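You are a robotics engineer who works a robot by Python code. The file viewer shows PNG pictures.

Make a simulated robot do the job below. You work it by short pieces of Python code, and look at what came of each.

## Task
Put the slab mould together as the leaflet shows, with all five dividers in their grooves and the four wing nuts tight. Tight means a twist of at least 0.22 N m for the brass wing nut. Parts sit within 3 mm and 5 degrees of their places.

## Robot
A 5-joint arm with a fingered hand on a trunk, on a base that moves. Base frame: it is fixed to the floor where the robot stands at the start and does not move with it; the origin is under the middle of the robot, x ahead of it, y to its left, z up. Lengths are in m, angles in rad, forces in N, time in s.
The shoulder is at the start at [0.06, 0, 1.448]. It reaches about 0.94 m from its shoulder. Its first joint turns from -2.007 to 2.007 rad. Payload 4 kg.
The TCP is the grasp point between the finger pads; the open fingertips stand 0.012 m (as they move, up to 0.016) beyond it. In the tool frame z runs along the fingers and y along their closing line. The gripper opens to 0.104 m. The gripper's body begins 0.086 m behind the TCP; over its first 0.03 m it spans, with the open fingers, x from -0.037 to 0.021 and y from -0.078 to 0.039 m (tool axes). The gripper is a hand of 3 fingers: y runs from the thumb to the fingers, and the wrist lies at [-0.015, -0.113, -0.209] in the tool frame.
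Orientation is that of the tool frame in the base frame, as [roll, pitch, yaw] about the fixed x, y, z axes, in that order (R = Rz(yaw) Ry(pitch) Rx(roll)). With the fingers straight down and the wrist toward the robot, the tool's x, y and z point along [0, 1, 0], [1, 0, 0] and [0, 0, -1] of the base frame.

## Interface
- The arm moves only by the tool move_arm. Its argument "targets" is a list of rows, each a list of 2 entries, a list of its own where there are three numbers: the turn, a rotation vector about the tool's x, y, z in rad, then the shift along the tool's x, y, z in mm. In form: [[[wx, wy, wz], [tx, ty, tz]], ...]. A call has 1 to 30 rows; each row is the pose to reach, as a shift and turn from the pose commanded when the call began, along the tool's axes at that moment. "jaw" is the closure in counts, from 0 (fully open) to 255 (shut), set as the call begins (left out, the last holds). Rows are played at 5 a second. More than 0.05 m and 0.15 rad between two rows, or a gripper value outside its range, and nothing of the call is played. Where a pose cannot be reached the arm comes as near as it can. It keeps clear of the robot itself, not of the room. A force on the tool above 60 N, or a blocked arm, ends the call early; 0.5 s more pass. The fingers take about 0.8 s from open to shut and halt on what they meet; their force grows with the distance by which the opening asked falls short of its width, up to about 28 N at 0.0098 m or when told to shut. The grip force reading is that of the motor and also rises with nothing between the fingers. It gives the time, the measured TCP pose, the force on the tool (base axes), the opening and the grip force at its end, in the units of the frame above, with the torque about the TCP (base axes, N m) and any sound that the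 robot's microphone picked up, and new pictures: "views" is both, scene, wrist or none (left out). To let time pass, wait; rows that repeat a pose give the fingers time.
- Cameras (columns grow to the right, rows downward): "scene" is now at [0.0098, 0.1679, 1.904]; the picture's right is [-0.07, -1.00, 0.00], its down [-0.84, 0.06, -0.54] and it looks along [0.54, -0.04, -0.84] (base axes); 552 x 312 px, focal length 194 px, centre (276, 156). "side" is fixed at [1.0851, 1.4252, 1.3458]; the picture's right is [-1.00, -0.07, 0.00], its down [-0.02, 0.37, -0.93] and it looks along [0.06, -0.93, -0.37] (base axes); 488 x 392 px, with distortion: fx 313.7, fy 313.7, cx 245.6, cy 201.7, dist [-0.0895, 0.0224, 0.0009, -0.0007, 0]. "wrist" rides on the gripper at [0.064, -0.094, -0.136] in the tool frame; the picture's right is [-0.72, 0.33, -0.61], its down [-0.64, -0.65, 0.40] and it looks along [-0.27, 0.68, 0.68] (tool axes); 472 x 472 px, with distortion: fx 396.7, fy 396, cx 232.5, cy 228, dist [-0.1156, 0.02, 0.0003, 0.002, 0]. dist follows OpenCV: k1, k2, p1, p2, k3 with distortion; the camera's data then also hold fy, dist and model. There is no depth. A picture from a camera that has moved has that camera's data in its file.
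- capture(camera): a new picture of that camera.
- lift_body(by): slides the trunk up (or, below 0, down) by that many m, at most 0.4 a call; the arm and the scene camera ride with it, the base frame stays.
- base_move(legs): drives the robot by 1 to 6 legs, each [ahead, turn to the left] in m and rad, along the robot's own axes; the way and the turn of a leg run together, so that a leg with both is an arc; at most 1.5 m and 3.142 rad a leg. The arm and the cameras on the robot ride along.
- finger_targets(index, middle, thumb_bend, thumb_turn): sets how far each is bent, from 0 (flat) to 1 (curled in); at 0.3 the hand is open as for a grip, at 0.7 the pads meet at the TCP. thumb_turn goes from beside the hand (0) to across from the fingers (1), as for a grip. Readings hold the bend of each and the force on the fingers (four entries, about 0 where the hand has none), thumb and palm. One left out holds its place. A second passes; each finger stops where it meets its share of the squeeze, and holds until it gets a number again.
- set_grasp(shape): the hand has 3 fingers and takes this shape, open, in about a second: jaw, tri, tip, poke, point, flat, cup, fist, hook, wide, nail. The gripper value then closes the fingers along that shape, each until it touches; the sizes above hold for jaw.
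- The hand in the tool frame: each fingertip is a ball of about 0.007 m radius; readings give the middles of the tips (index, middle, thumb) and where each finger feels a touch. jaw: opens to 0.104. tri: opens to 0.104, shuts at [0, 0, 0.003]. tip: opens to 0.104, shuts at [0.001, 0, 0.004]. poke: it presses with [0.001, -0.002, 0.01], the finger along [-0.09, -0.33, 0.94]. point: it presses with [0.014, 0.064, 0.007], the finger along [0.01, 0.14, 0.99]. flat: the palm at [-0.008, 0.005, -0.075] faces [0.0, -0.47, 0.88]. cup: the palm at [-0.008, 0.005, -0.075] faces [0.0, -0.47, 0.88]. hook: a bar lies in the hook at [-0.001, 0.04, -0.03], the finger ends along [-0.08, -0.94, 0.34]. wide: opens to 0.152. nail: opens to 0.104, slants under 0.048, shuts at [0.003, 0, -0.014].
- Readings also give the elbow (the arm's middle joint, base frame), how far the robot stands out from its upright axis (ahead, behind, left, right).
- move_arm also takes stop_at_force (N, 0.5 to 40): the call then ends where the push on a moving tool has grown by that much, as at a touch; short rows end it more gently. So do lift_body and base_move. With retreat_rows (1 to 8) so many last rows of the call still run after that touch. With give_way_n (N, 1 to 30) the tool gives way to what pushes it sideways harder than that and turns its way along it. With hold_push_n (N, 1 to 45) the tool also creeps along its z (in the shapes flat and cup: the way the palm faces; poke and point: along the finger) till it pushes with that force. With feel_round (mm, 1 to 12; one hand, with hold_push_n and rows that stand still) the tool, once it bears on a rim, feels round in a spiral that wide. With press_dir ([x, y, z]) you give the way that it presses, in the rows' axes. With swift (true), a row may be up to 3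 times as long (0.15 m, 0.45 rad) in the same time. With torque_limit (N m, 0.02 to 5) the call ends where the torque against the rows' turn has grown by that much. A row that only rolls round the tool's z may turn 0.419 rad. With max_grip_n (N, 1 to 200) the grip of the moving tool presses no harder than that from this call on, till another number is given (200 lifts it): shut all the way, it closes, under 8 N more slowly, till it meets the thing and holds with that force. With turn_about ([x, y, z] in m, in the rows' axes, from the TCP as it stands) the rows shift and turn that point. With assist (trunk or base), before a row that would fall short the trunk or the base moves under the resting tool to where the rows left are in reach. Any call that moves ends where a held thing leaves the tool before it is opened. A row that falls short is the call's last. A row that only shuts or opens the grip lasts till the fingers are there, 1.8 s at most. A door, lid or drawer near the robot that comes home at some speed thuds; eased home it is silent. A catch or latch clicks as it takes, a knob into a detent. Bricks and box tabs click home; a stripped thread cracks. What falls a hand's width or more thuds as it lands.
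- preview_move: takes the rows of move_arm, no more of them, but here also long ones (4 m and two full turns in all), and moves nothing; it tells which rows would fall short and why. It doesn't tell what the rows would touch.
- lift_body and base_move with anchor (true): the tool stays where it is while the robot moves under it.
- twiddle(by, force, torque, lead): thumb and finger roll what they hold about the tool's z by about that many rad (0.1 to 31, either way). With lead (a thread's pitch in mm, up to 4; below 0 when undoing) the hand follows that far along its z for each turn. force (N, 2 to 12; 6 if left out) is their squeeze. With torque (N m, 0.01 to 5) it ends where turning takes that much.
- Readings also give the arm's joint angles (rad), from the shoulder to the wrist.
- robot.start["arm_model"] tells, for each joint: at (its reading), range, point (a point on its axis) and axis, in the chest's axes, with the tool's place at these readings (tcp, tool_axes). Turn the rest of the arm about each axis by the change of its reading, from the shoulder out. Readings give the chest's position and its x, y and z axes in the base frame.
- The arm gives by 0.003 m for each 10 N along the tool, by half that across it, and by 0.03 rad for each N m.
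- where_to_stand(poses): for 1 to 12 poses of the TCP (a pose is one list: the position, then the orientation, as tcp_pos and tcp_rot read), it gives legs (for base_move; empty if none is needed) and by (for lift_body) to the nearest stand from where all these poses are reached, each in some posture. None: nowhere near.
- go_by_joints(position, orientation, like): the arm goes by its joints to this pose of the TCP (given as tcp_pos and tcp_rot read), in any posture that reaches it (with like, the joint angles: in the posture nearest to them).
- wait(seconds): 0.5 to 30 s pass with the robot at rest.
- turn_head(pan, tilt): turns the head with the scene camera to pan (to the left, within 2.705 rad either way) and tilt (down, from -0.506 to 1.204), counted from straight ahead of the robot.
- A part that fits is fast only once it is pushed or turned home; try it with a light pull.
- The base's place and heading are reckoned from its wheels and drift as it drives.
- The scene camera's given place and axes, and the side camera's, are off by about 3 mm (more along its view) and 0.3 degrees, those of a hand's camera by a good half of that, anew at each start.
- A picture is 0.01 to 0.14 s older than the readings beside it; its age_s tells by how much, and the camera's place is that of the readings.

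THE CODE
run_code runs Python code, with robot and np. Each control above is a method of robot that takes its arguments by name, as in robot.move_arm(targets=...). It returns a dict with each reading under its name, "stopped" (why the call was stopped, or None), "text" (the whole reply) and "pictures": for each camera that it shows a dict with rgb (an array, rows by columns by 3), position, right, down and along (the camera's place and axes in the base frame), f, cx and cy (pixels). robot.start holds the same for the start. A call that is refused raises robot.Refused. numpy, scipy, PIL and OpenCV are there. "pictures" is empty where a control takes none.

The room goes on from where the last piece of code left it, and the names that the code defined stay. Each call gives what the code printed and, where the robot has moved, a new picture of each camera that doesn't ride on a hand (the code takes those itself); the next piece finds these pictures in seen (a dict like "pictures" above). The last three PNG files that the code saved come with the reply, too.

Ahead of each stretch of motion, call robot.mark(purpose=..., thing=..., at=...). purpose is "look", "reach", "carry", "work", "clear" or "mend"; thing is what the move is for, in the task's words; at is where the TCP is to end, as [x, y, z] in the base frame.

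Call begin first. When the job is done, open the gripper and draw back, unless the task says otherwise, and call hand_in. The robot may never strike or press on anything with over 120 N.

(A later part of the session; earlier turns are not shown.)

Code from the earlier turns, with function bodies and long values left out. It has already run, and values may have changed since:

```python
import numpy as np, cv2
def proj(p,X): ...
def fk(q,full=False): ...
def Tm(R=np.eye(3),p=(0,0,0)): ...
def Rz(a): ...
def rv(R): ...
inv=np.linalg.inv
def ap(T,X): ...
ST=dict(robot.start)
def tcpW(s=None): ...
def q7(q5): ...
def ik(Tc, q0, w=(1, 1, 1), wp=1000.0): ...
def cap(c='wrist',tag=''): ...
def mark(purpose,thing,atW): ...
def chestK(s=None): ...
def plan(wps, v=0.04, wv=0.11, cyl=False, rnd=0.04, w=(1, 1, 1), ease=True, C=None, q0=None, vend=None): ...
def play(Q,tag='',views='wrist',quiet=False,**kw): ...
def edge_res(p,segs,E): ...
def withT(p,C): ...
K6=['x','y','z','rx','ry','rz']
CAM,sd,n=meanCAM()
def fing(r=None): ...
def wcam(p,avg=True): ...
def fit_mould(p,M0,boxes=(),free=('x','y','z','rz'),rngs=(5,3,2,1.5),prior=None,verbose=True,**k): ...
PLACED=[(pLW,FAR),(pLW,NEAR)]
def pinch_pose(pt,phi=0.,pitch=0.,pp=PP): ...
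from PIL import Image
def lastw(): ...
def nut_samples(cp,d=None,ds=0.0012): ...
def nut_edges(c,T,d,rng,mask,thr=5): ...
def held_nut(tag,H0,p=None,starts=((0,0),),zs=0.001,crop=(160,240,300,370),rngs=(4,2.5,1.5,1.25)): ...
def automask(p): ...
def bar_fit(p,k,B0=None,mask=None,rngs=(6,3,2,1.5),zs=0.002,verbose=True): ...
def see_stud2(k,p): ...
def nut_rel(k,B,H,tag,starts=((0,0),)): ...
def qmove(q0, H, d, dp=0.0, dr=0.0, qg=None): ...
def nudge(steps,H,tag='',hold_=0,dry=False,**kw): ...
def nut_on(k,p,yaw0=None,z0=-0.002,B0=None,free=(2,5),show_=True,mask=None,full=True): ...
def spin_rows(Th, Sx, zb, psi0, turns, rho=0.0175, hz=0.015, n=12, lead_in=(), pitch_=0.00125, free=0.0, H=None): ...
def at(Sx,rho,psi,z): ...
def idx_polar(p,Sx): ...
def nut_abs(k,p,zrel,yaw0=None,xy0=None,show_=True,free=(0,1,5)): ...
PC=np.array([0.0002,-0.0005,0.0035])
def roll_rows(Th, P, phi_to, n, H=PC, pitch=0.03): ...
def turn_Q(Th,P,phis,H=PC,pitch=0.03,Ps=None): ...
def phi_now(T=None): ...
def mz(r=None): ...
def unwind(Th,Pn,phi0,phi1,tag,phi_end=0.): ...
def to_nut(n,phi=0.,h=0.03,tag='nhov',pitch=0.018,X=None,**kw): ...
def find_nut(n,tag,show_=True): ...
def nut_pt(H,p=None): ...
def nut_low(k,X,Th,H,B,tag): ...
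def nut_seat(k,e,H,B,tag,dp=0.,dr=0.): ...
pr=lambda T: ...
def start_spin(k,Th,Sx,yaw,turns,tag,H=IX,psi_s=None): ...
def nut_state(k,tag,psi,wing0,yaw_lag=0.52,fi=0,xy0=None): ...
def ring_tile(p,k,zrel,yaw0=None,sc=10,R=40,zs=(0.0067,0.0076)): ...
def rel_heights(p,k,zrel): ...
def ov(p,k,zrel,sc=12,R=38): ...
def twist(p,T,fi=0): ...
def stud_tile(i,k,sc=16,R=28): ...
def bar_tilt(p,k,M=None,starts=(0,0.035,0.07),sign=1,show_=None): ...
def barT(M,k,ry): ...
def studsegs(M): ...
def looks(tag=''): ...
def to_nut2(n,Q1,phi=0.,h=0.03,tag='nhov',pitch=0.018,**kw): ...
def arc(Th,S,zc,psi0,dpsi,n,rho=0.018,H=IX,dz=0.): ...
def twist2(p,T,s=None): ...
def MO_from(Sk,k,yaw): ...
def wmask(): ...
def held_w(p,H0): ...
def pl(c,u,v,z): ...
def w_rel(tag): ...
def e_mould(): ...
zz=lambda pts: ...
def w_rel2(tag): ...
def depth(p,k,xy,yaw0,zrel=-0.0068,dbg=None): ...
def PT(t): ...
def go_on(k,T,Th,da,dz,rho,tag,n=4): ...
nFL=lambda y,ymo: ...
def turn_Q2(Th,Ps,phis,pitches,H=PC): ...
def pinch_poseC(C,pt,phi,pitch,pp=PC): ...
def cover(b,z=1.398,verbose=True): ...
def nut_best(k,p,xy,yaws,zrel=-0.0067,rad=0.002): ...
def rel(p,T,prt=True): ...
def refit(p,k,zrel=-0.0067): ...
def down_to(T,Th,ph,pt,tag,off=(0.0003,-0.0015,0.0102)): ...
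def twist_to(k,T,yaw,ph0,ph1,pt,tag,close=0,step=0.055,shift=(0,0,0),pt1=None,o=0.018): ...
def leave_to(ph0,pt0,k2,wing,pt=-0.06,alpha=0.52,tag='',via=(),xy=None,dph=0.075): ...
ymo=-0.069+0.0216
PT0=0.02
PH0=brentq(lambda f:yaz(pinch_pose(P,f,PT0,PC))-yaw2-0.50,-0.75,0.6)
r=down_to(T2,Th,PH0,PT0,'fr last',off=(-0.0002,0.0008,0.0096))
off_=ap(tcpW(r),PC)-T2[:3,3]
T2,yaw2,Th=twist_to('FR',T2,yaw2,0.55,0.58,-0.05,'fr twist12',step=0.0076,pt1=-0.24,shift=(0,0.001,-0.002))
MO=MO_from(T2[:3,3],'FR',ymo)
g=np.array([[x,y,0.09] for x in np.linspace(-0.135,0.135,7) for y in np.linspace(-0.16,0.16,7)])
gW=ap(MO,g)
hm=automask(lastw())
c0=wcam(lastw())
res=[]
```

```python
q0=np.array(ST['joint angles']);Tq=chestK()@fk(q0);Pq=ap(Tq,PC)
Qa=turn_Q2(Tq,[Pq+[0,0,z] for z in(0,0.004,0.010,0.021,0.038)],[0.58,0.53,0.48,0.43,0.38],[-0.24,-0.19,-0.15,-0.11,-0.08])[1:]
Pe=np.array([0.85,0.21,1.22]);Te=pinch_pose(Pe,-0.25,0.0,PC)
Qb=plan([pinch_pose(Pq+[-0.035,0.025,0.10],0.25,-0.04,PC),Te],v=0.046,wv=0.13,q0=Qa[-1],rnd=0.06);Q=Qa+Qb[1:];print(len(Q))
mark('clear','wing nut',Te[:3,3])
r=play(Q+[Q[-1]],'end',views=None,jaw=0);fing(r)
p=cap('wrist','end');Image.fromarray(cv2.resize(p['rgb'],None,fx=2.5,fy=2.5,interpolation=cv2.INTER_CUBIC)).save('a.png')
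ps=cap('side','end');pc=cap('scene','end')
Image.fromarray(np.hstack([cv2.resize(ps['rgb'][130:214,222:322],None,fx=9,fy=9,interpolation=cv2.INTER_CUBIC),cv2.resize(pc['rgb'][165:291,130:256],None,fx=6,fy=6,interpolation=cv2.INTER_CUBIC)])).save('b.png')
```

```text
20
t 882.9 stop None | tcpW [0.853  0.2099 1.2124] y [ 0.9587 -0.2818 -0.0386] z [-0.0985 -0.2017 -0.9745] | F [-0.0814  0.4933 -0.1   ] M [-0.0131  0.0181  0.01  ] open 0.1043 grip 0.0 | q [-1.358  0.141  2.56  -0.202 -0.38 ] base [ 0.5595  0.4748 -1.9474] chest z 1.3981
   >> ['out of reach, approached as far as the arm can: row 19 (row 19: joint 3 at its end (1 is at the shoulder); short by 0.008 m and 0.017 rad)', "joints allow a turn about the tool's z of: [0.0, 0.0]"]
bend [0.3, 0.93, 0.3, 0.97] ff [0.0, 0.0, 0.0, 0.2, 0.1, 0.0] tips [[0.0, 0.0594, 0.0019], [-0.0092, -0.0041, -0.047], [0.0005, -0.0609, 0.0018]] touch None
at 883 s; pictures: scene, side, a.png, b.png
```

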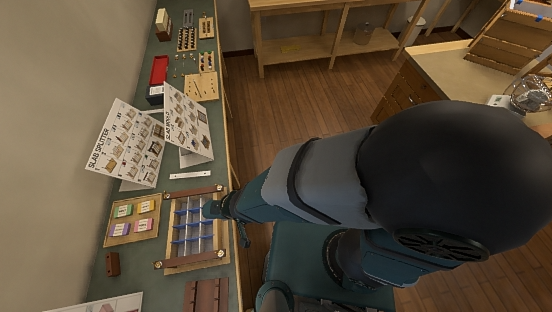

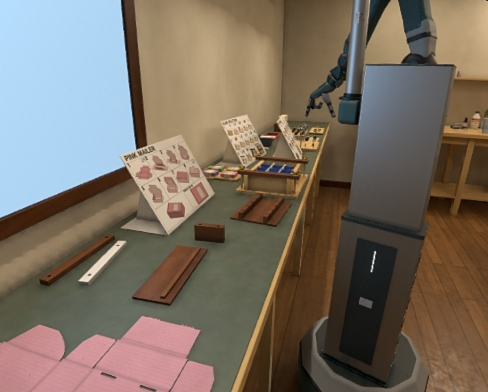

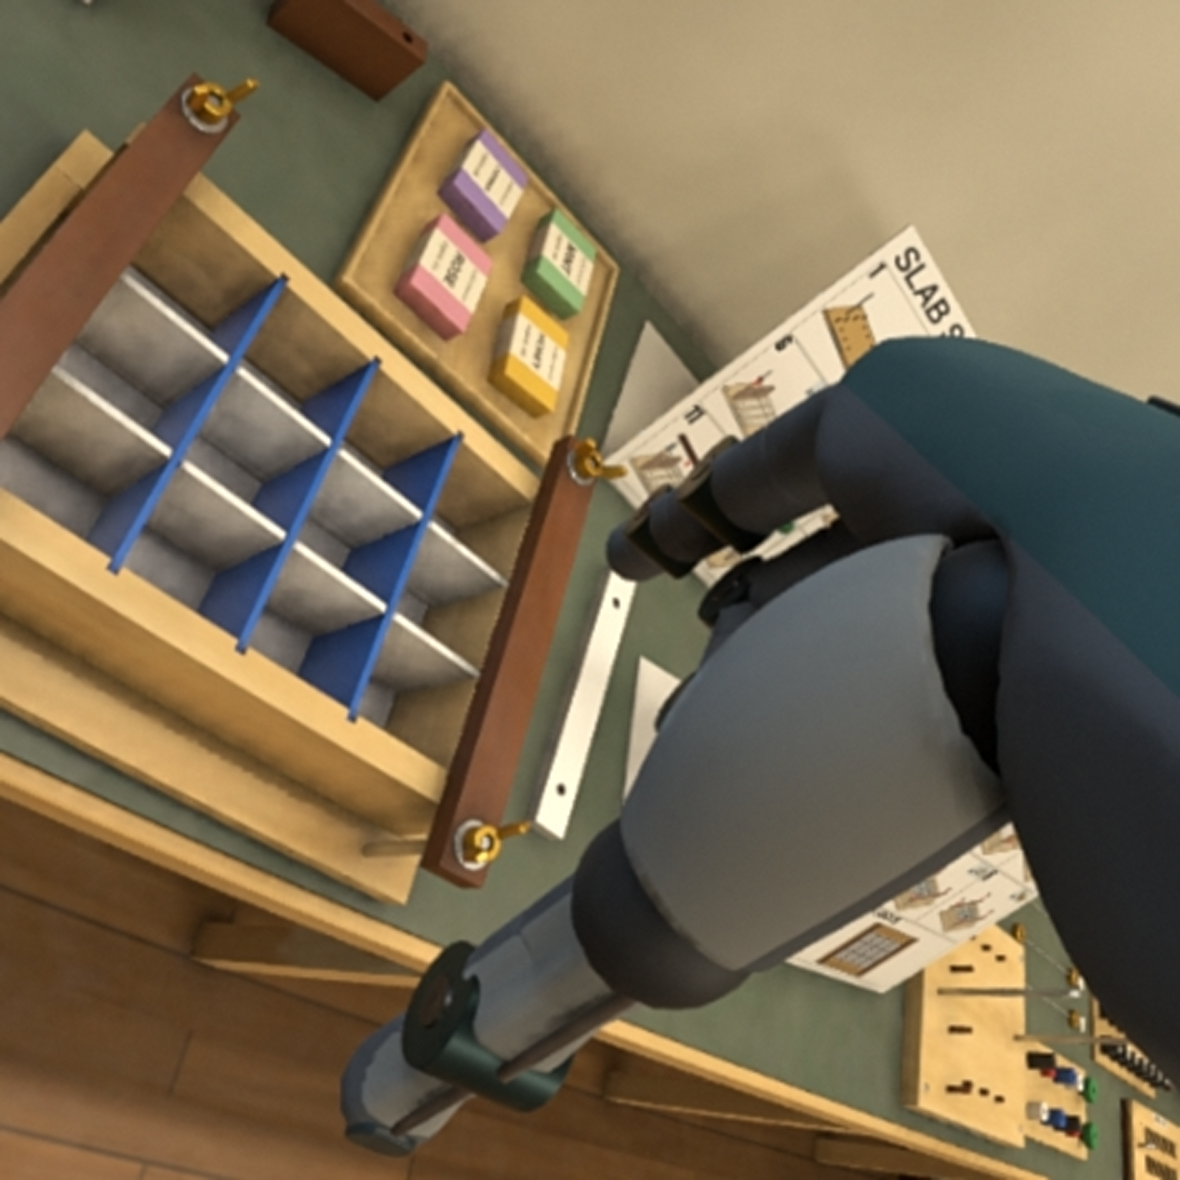

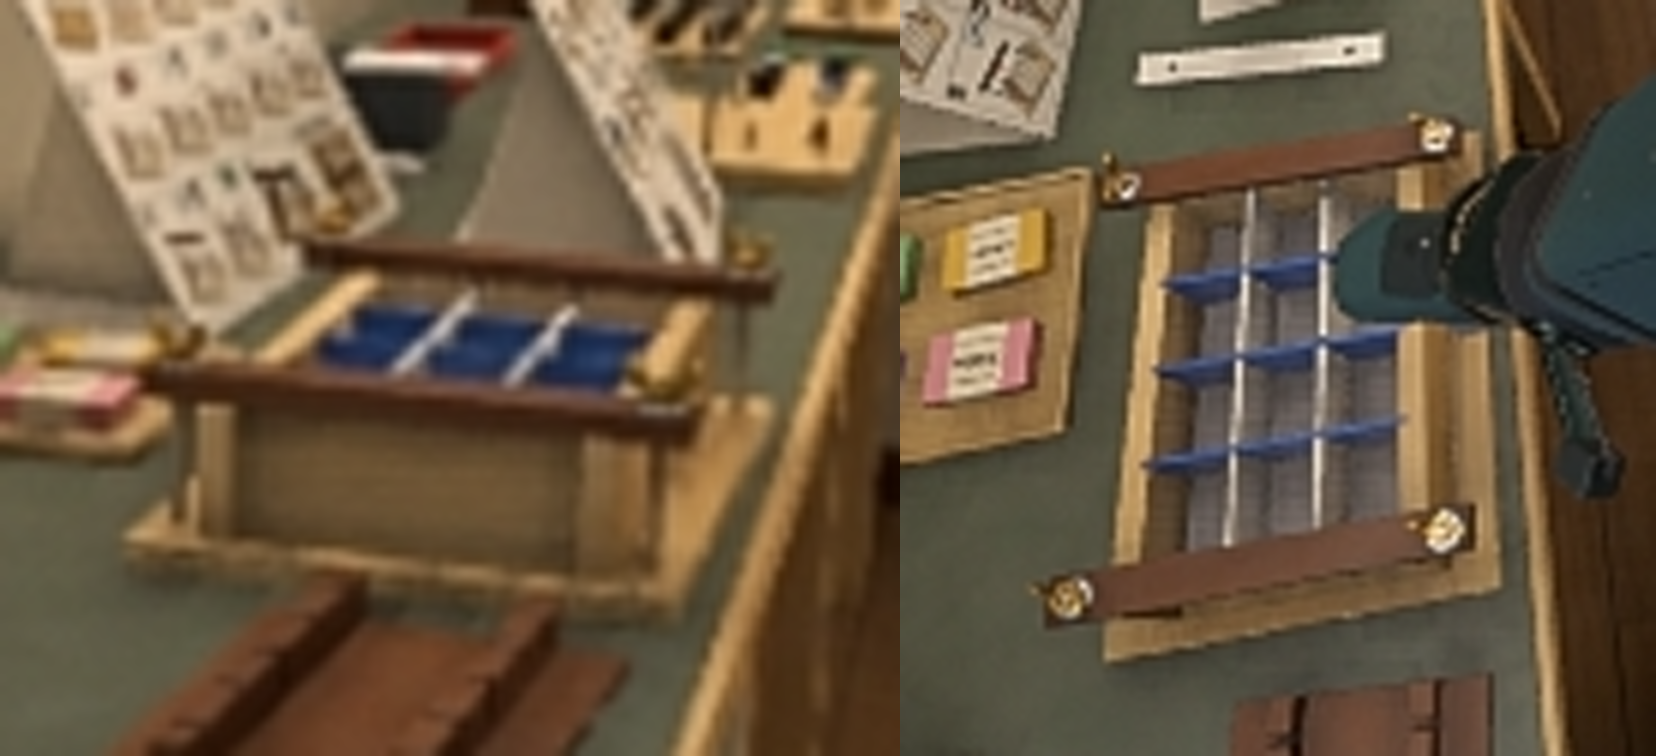

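```python
best=None
for dx,dy,yw in [(a,b,c_) for a in(-0.004,0,0.004) for b in(-0.004,0,0.004) for c_ in(-0.015,0,0.015)]:
    M0=MO@Tm(Rz(yw),[dx,dy,0])
    try: M1,it,Es=fit_mould(p,M0,[P.box(M0@T,0.0015) for P,T in PLACED[4:]],free=K6,rngs=(4,3,2,1.5),prior=dict(x=(0,.005),y=(0,.005),rz=(0,.02),rx=(0,.004),ry=(0,.004),z=(0,0.002)),verbose=False,placed=PLACED[:4])
    except Exception as e: continue
    res=np.concatenate([edge_res(c_,S_,E) for (c_,S_,m),E in zip(it,Es)]);sc=(np.abs(res)<0.3).sum()
    if best is None or sc>best[0]: best=(sc,M1,len(res),np.median(np.abs(res)))
sc,M1,n_,med=best;print(sc,n_,med,M1[:3,3],rv(M1[:3,:3]))
c=wcam(p);Z=3;im=cv2.resize(c['rgb'],None,fx=Z,fy=Z,interpolation=cv2.INTER_CUBIC)
for P,T in PLACED:
    Tb_,lo,hi=P.box(M1@T,0.);cs=np.array([[lo[0],lo[1],hi[2]],[hi[0],lo[1],hi[2]],[hi[0],hi[1],hi[2]],[lo[0],hi[1],hi[2]],[lo[0],lo[1],hi[2]]])
    for A,B in zip(cs[:-1],cs[1:]):
        for uv in proj(c,ap(Tb_,np.linspace(A,B,max(2,int(np.linalg.norm(A-B)/0.005))))): cv2.circle(im,tuple(((uv+0.5)*Z).astype(int).tolist()),1,(0,255,0),-1)
Image.fromarray(im[:1150,:850]).save('a.png')
s0=robot.start['pictures']['side']['rgb'];s1=ps['rgb']
Image.fromarray(np.vstack([cv2.resize(x[100:330,0:340],None,fx=3,fy=3,interpolation=cv2.INTER_CUBIC) for x in(s0,s1)])).save('b.png')
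```

```text
288 341 0.12643751729198344 [1.0511 0.1471 0.8549] [ 0.0027 -0.0108 -0.0543]
at 883 s; pictures: a.png, b.png
```

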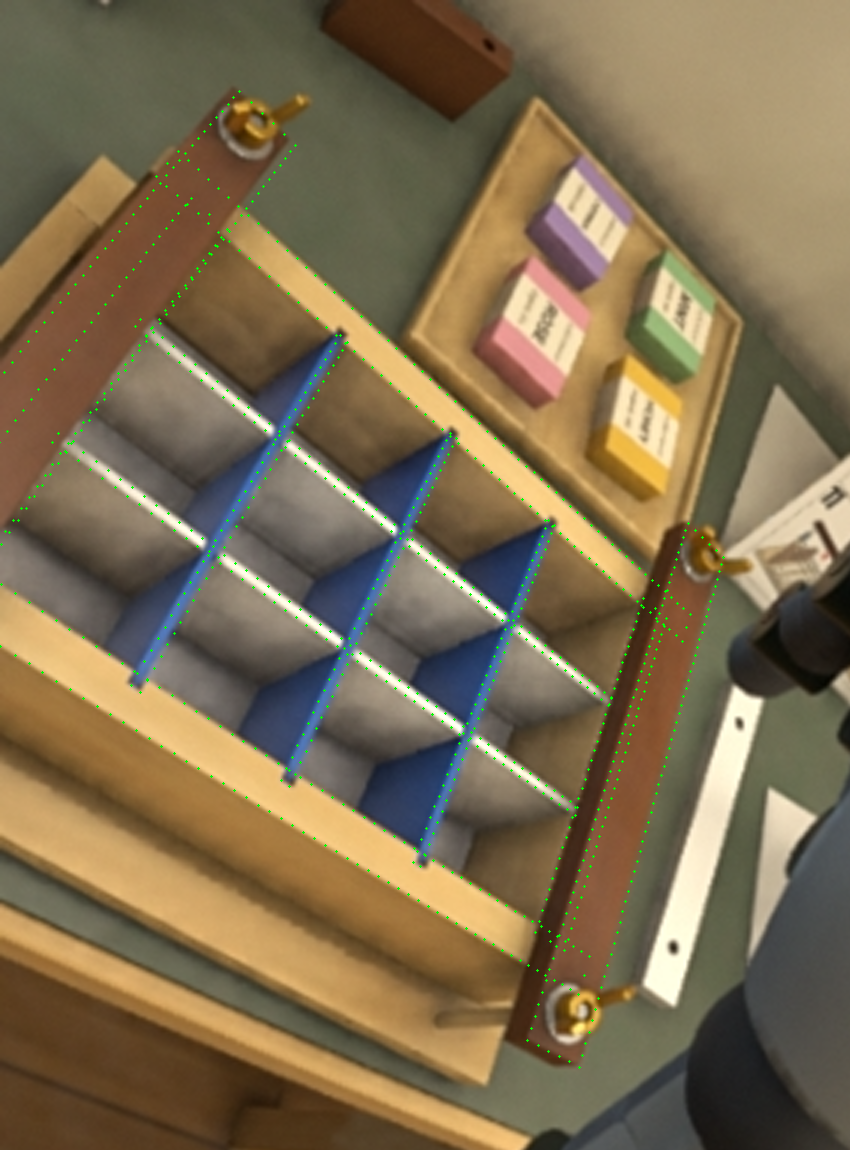

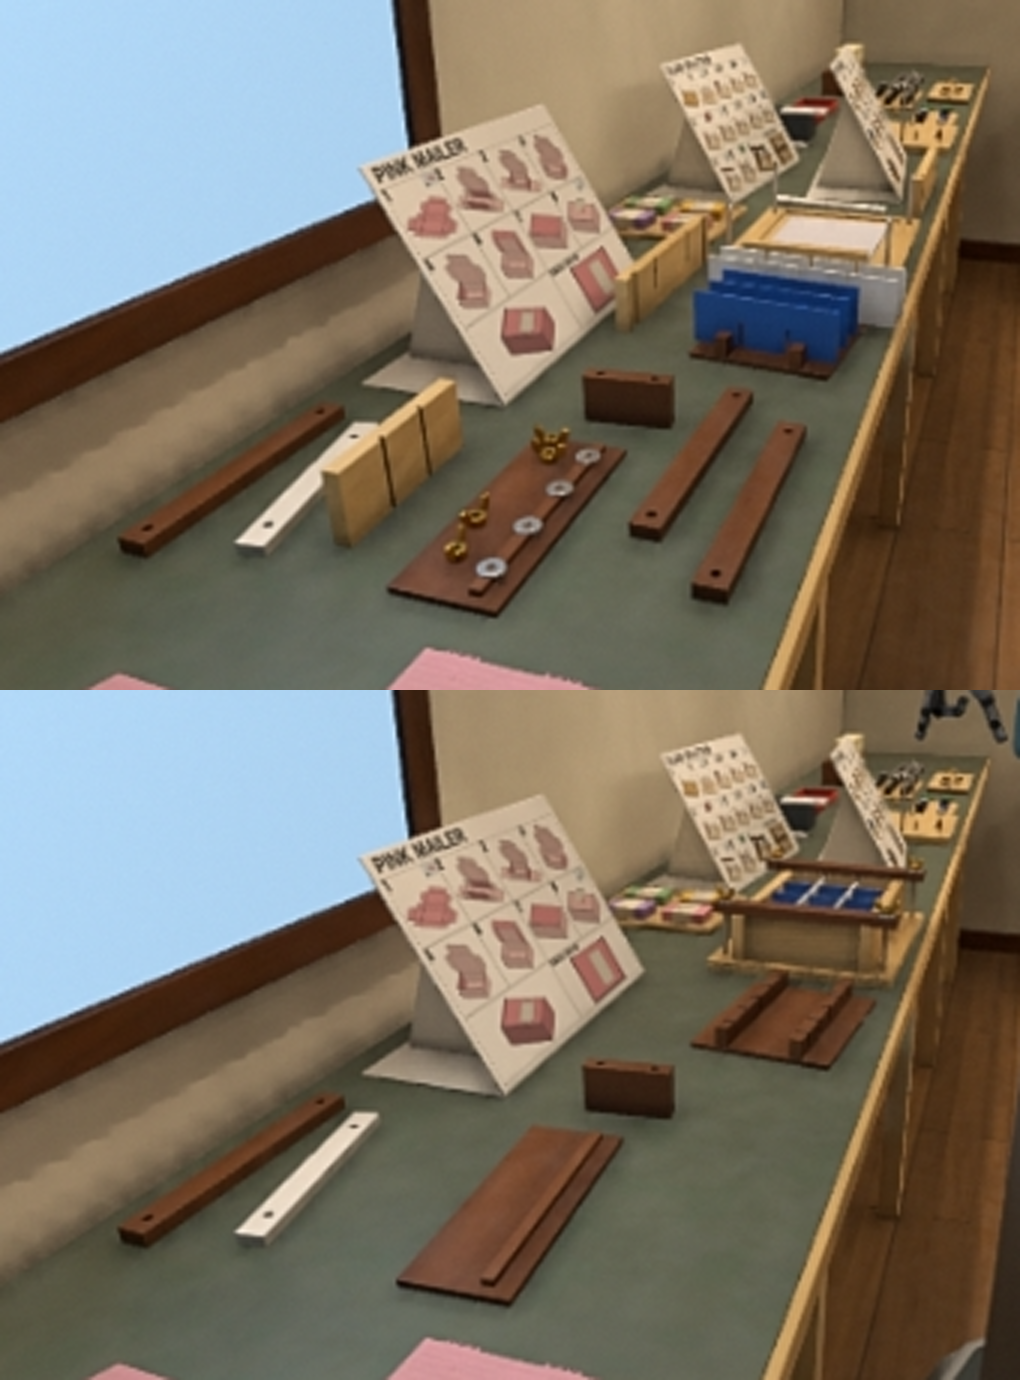

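Request:
hand_in()

```text
Handed in.
```

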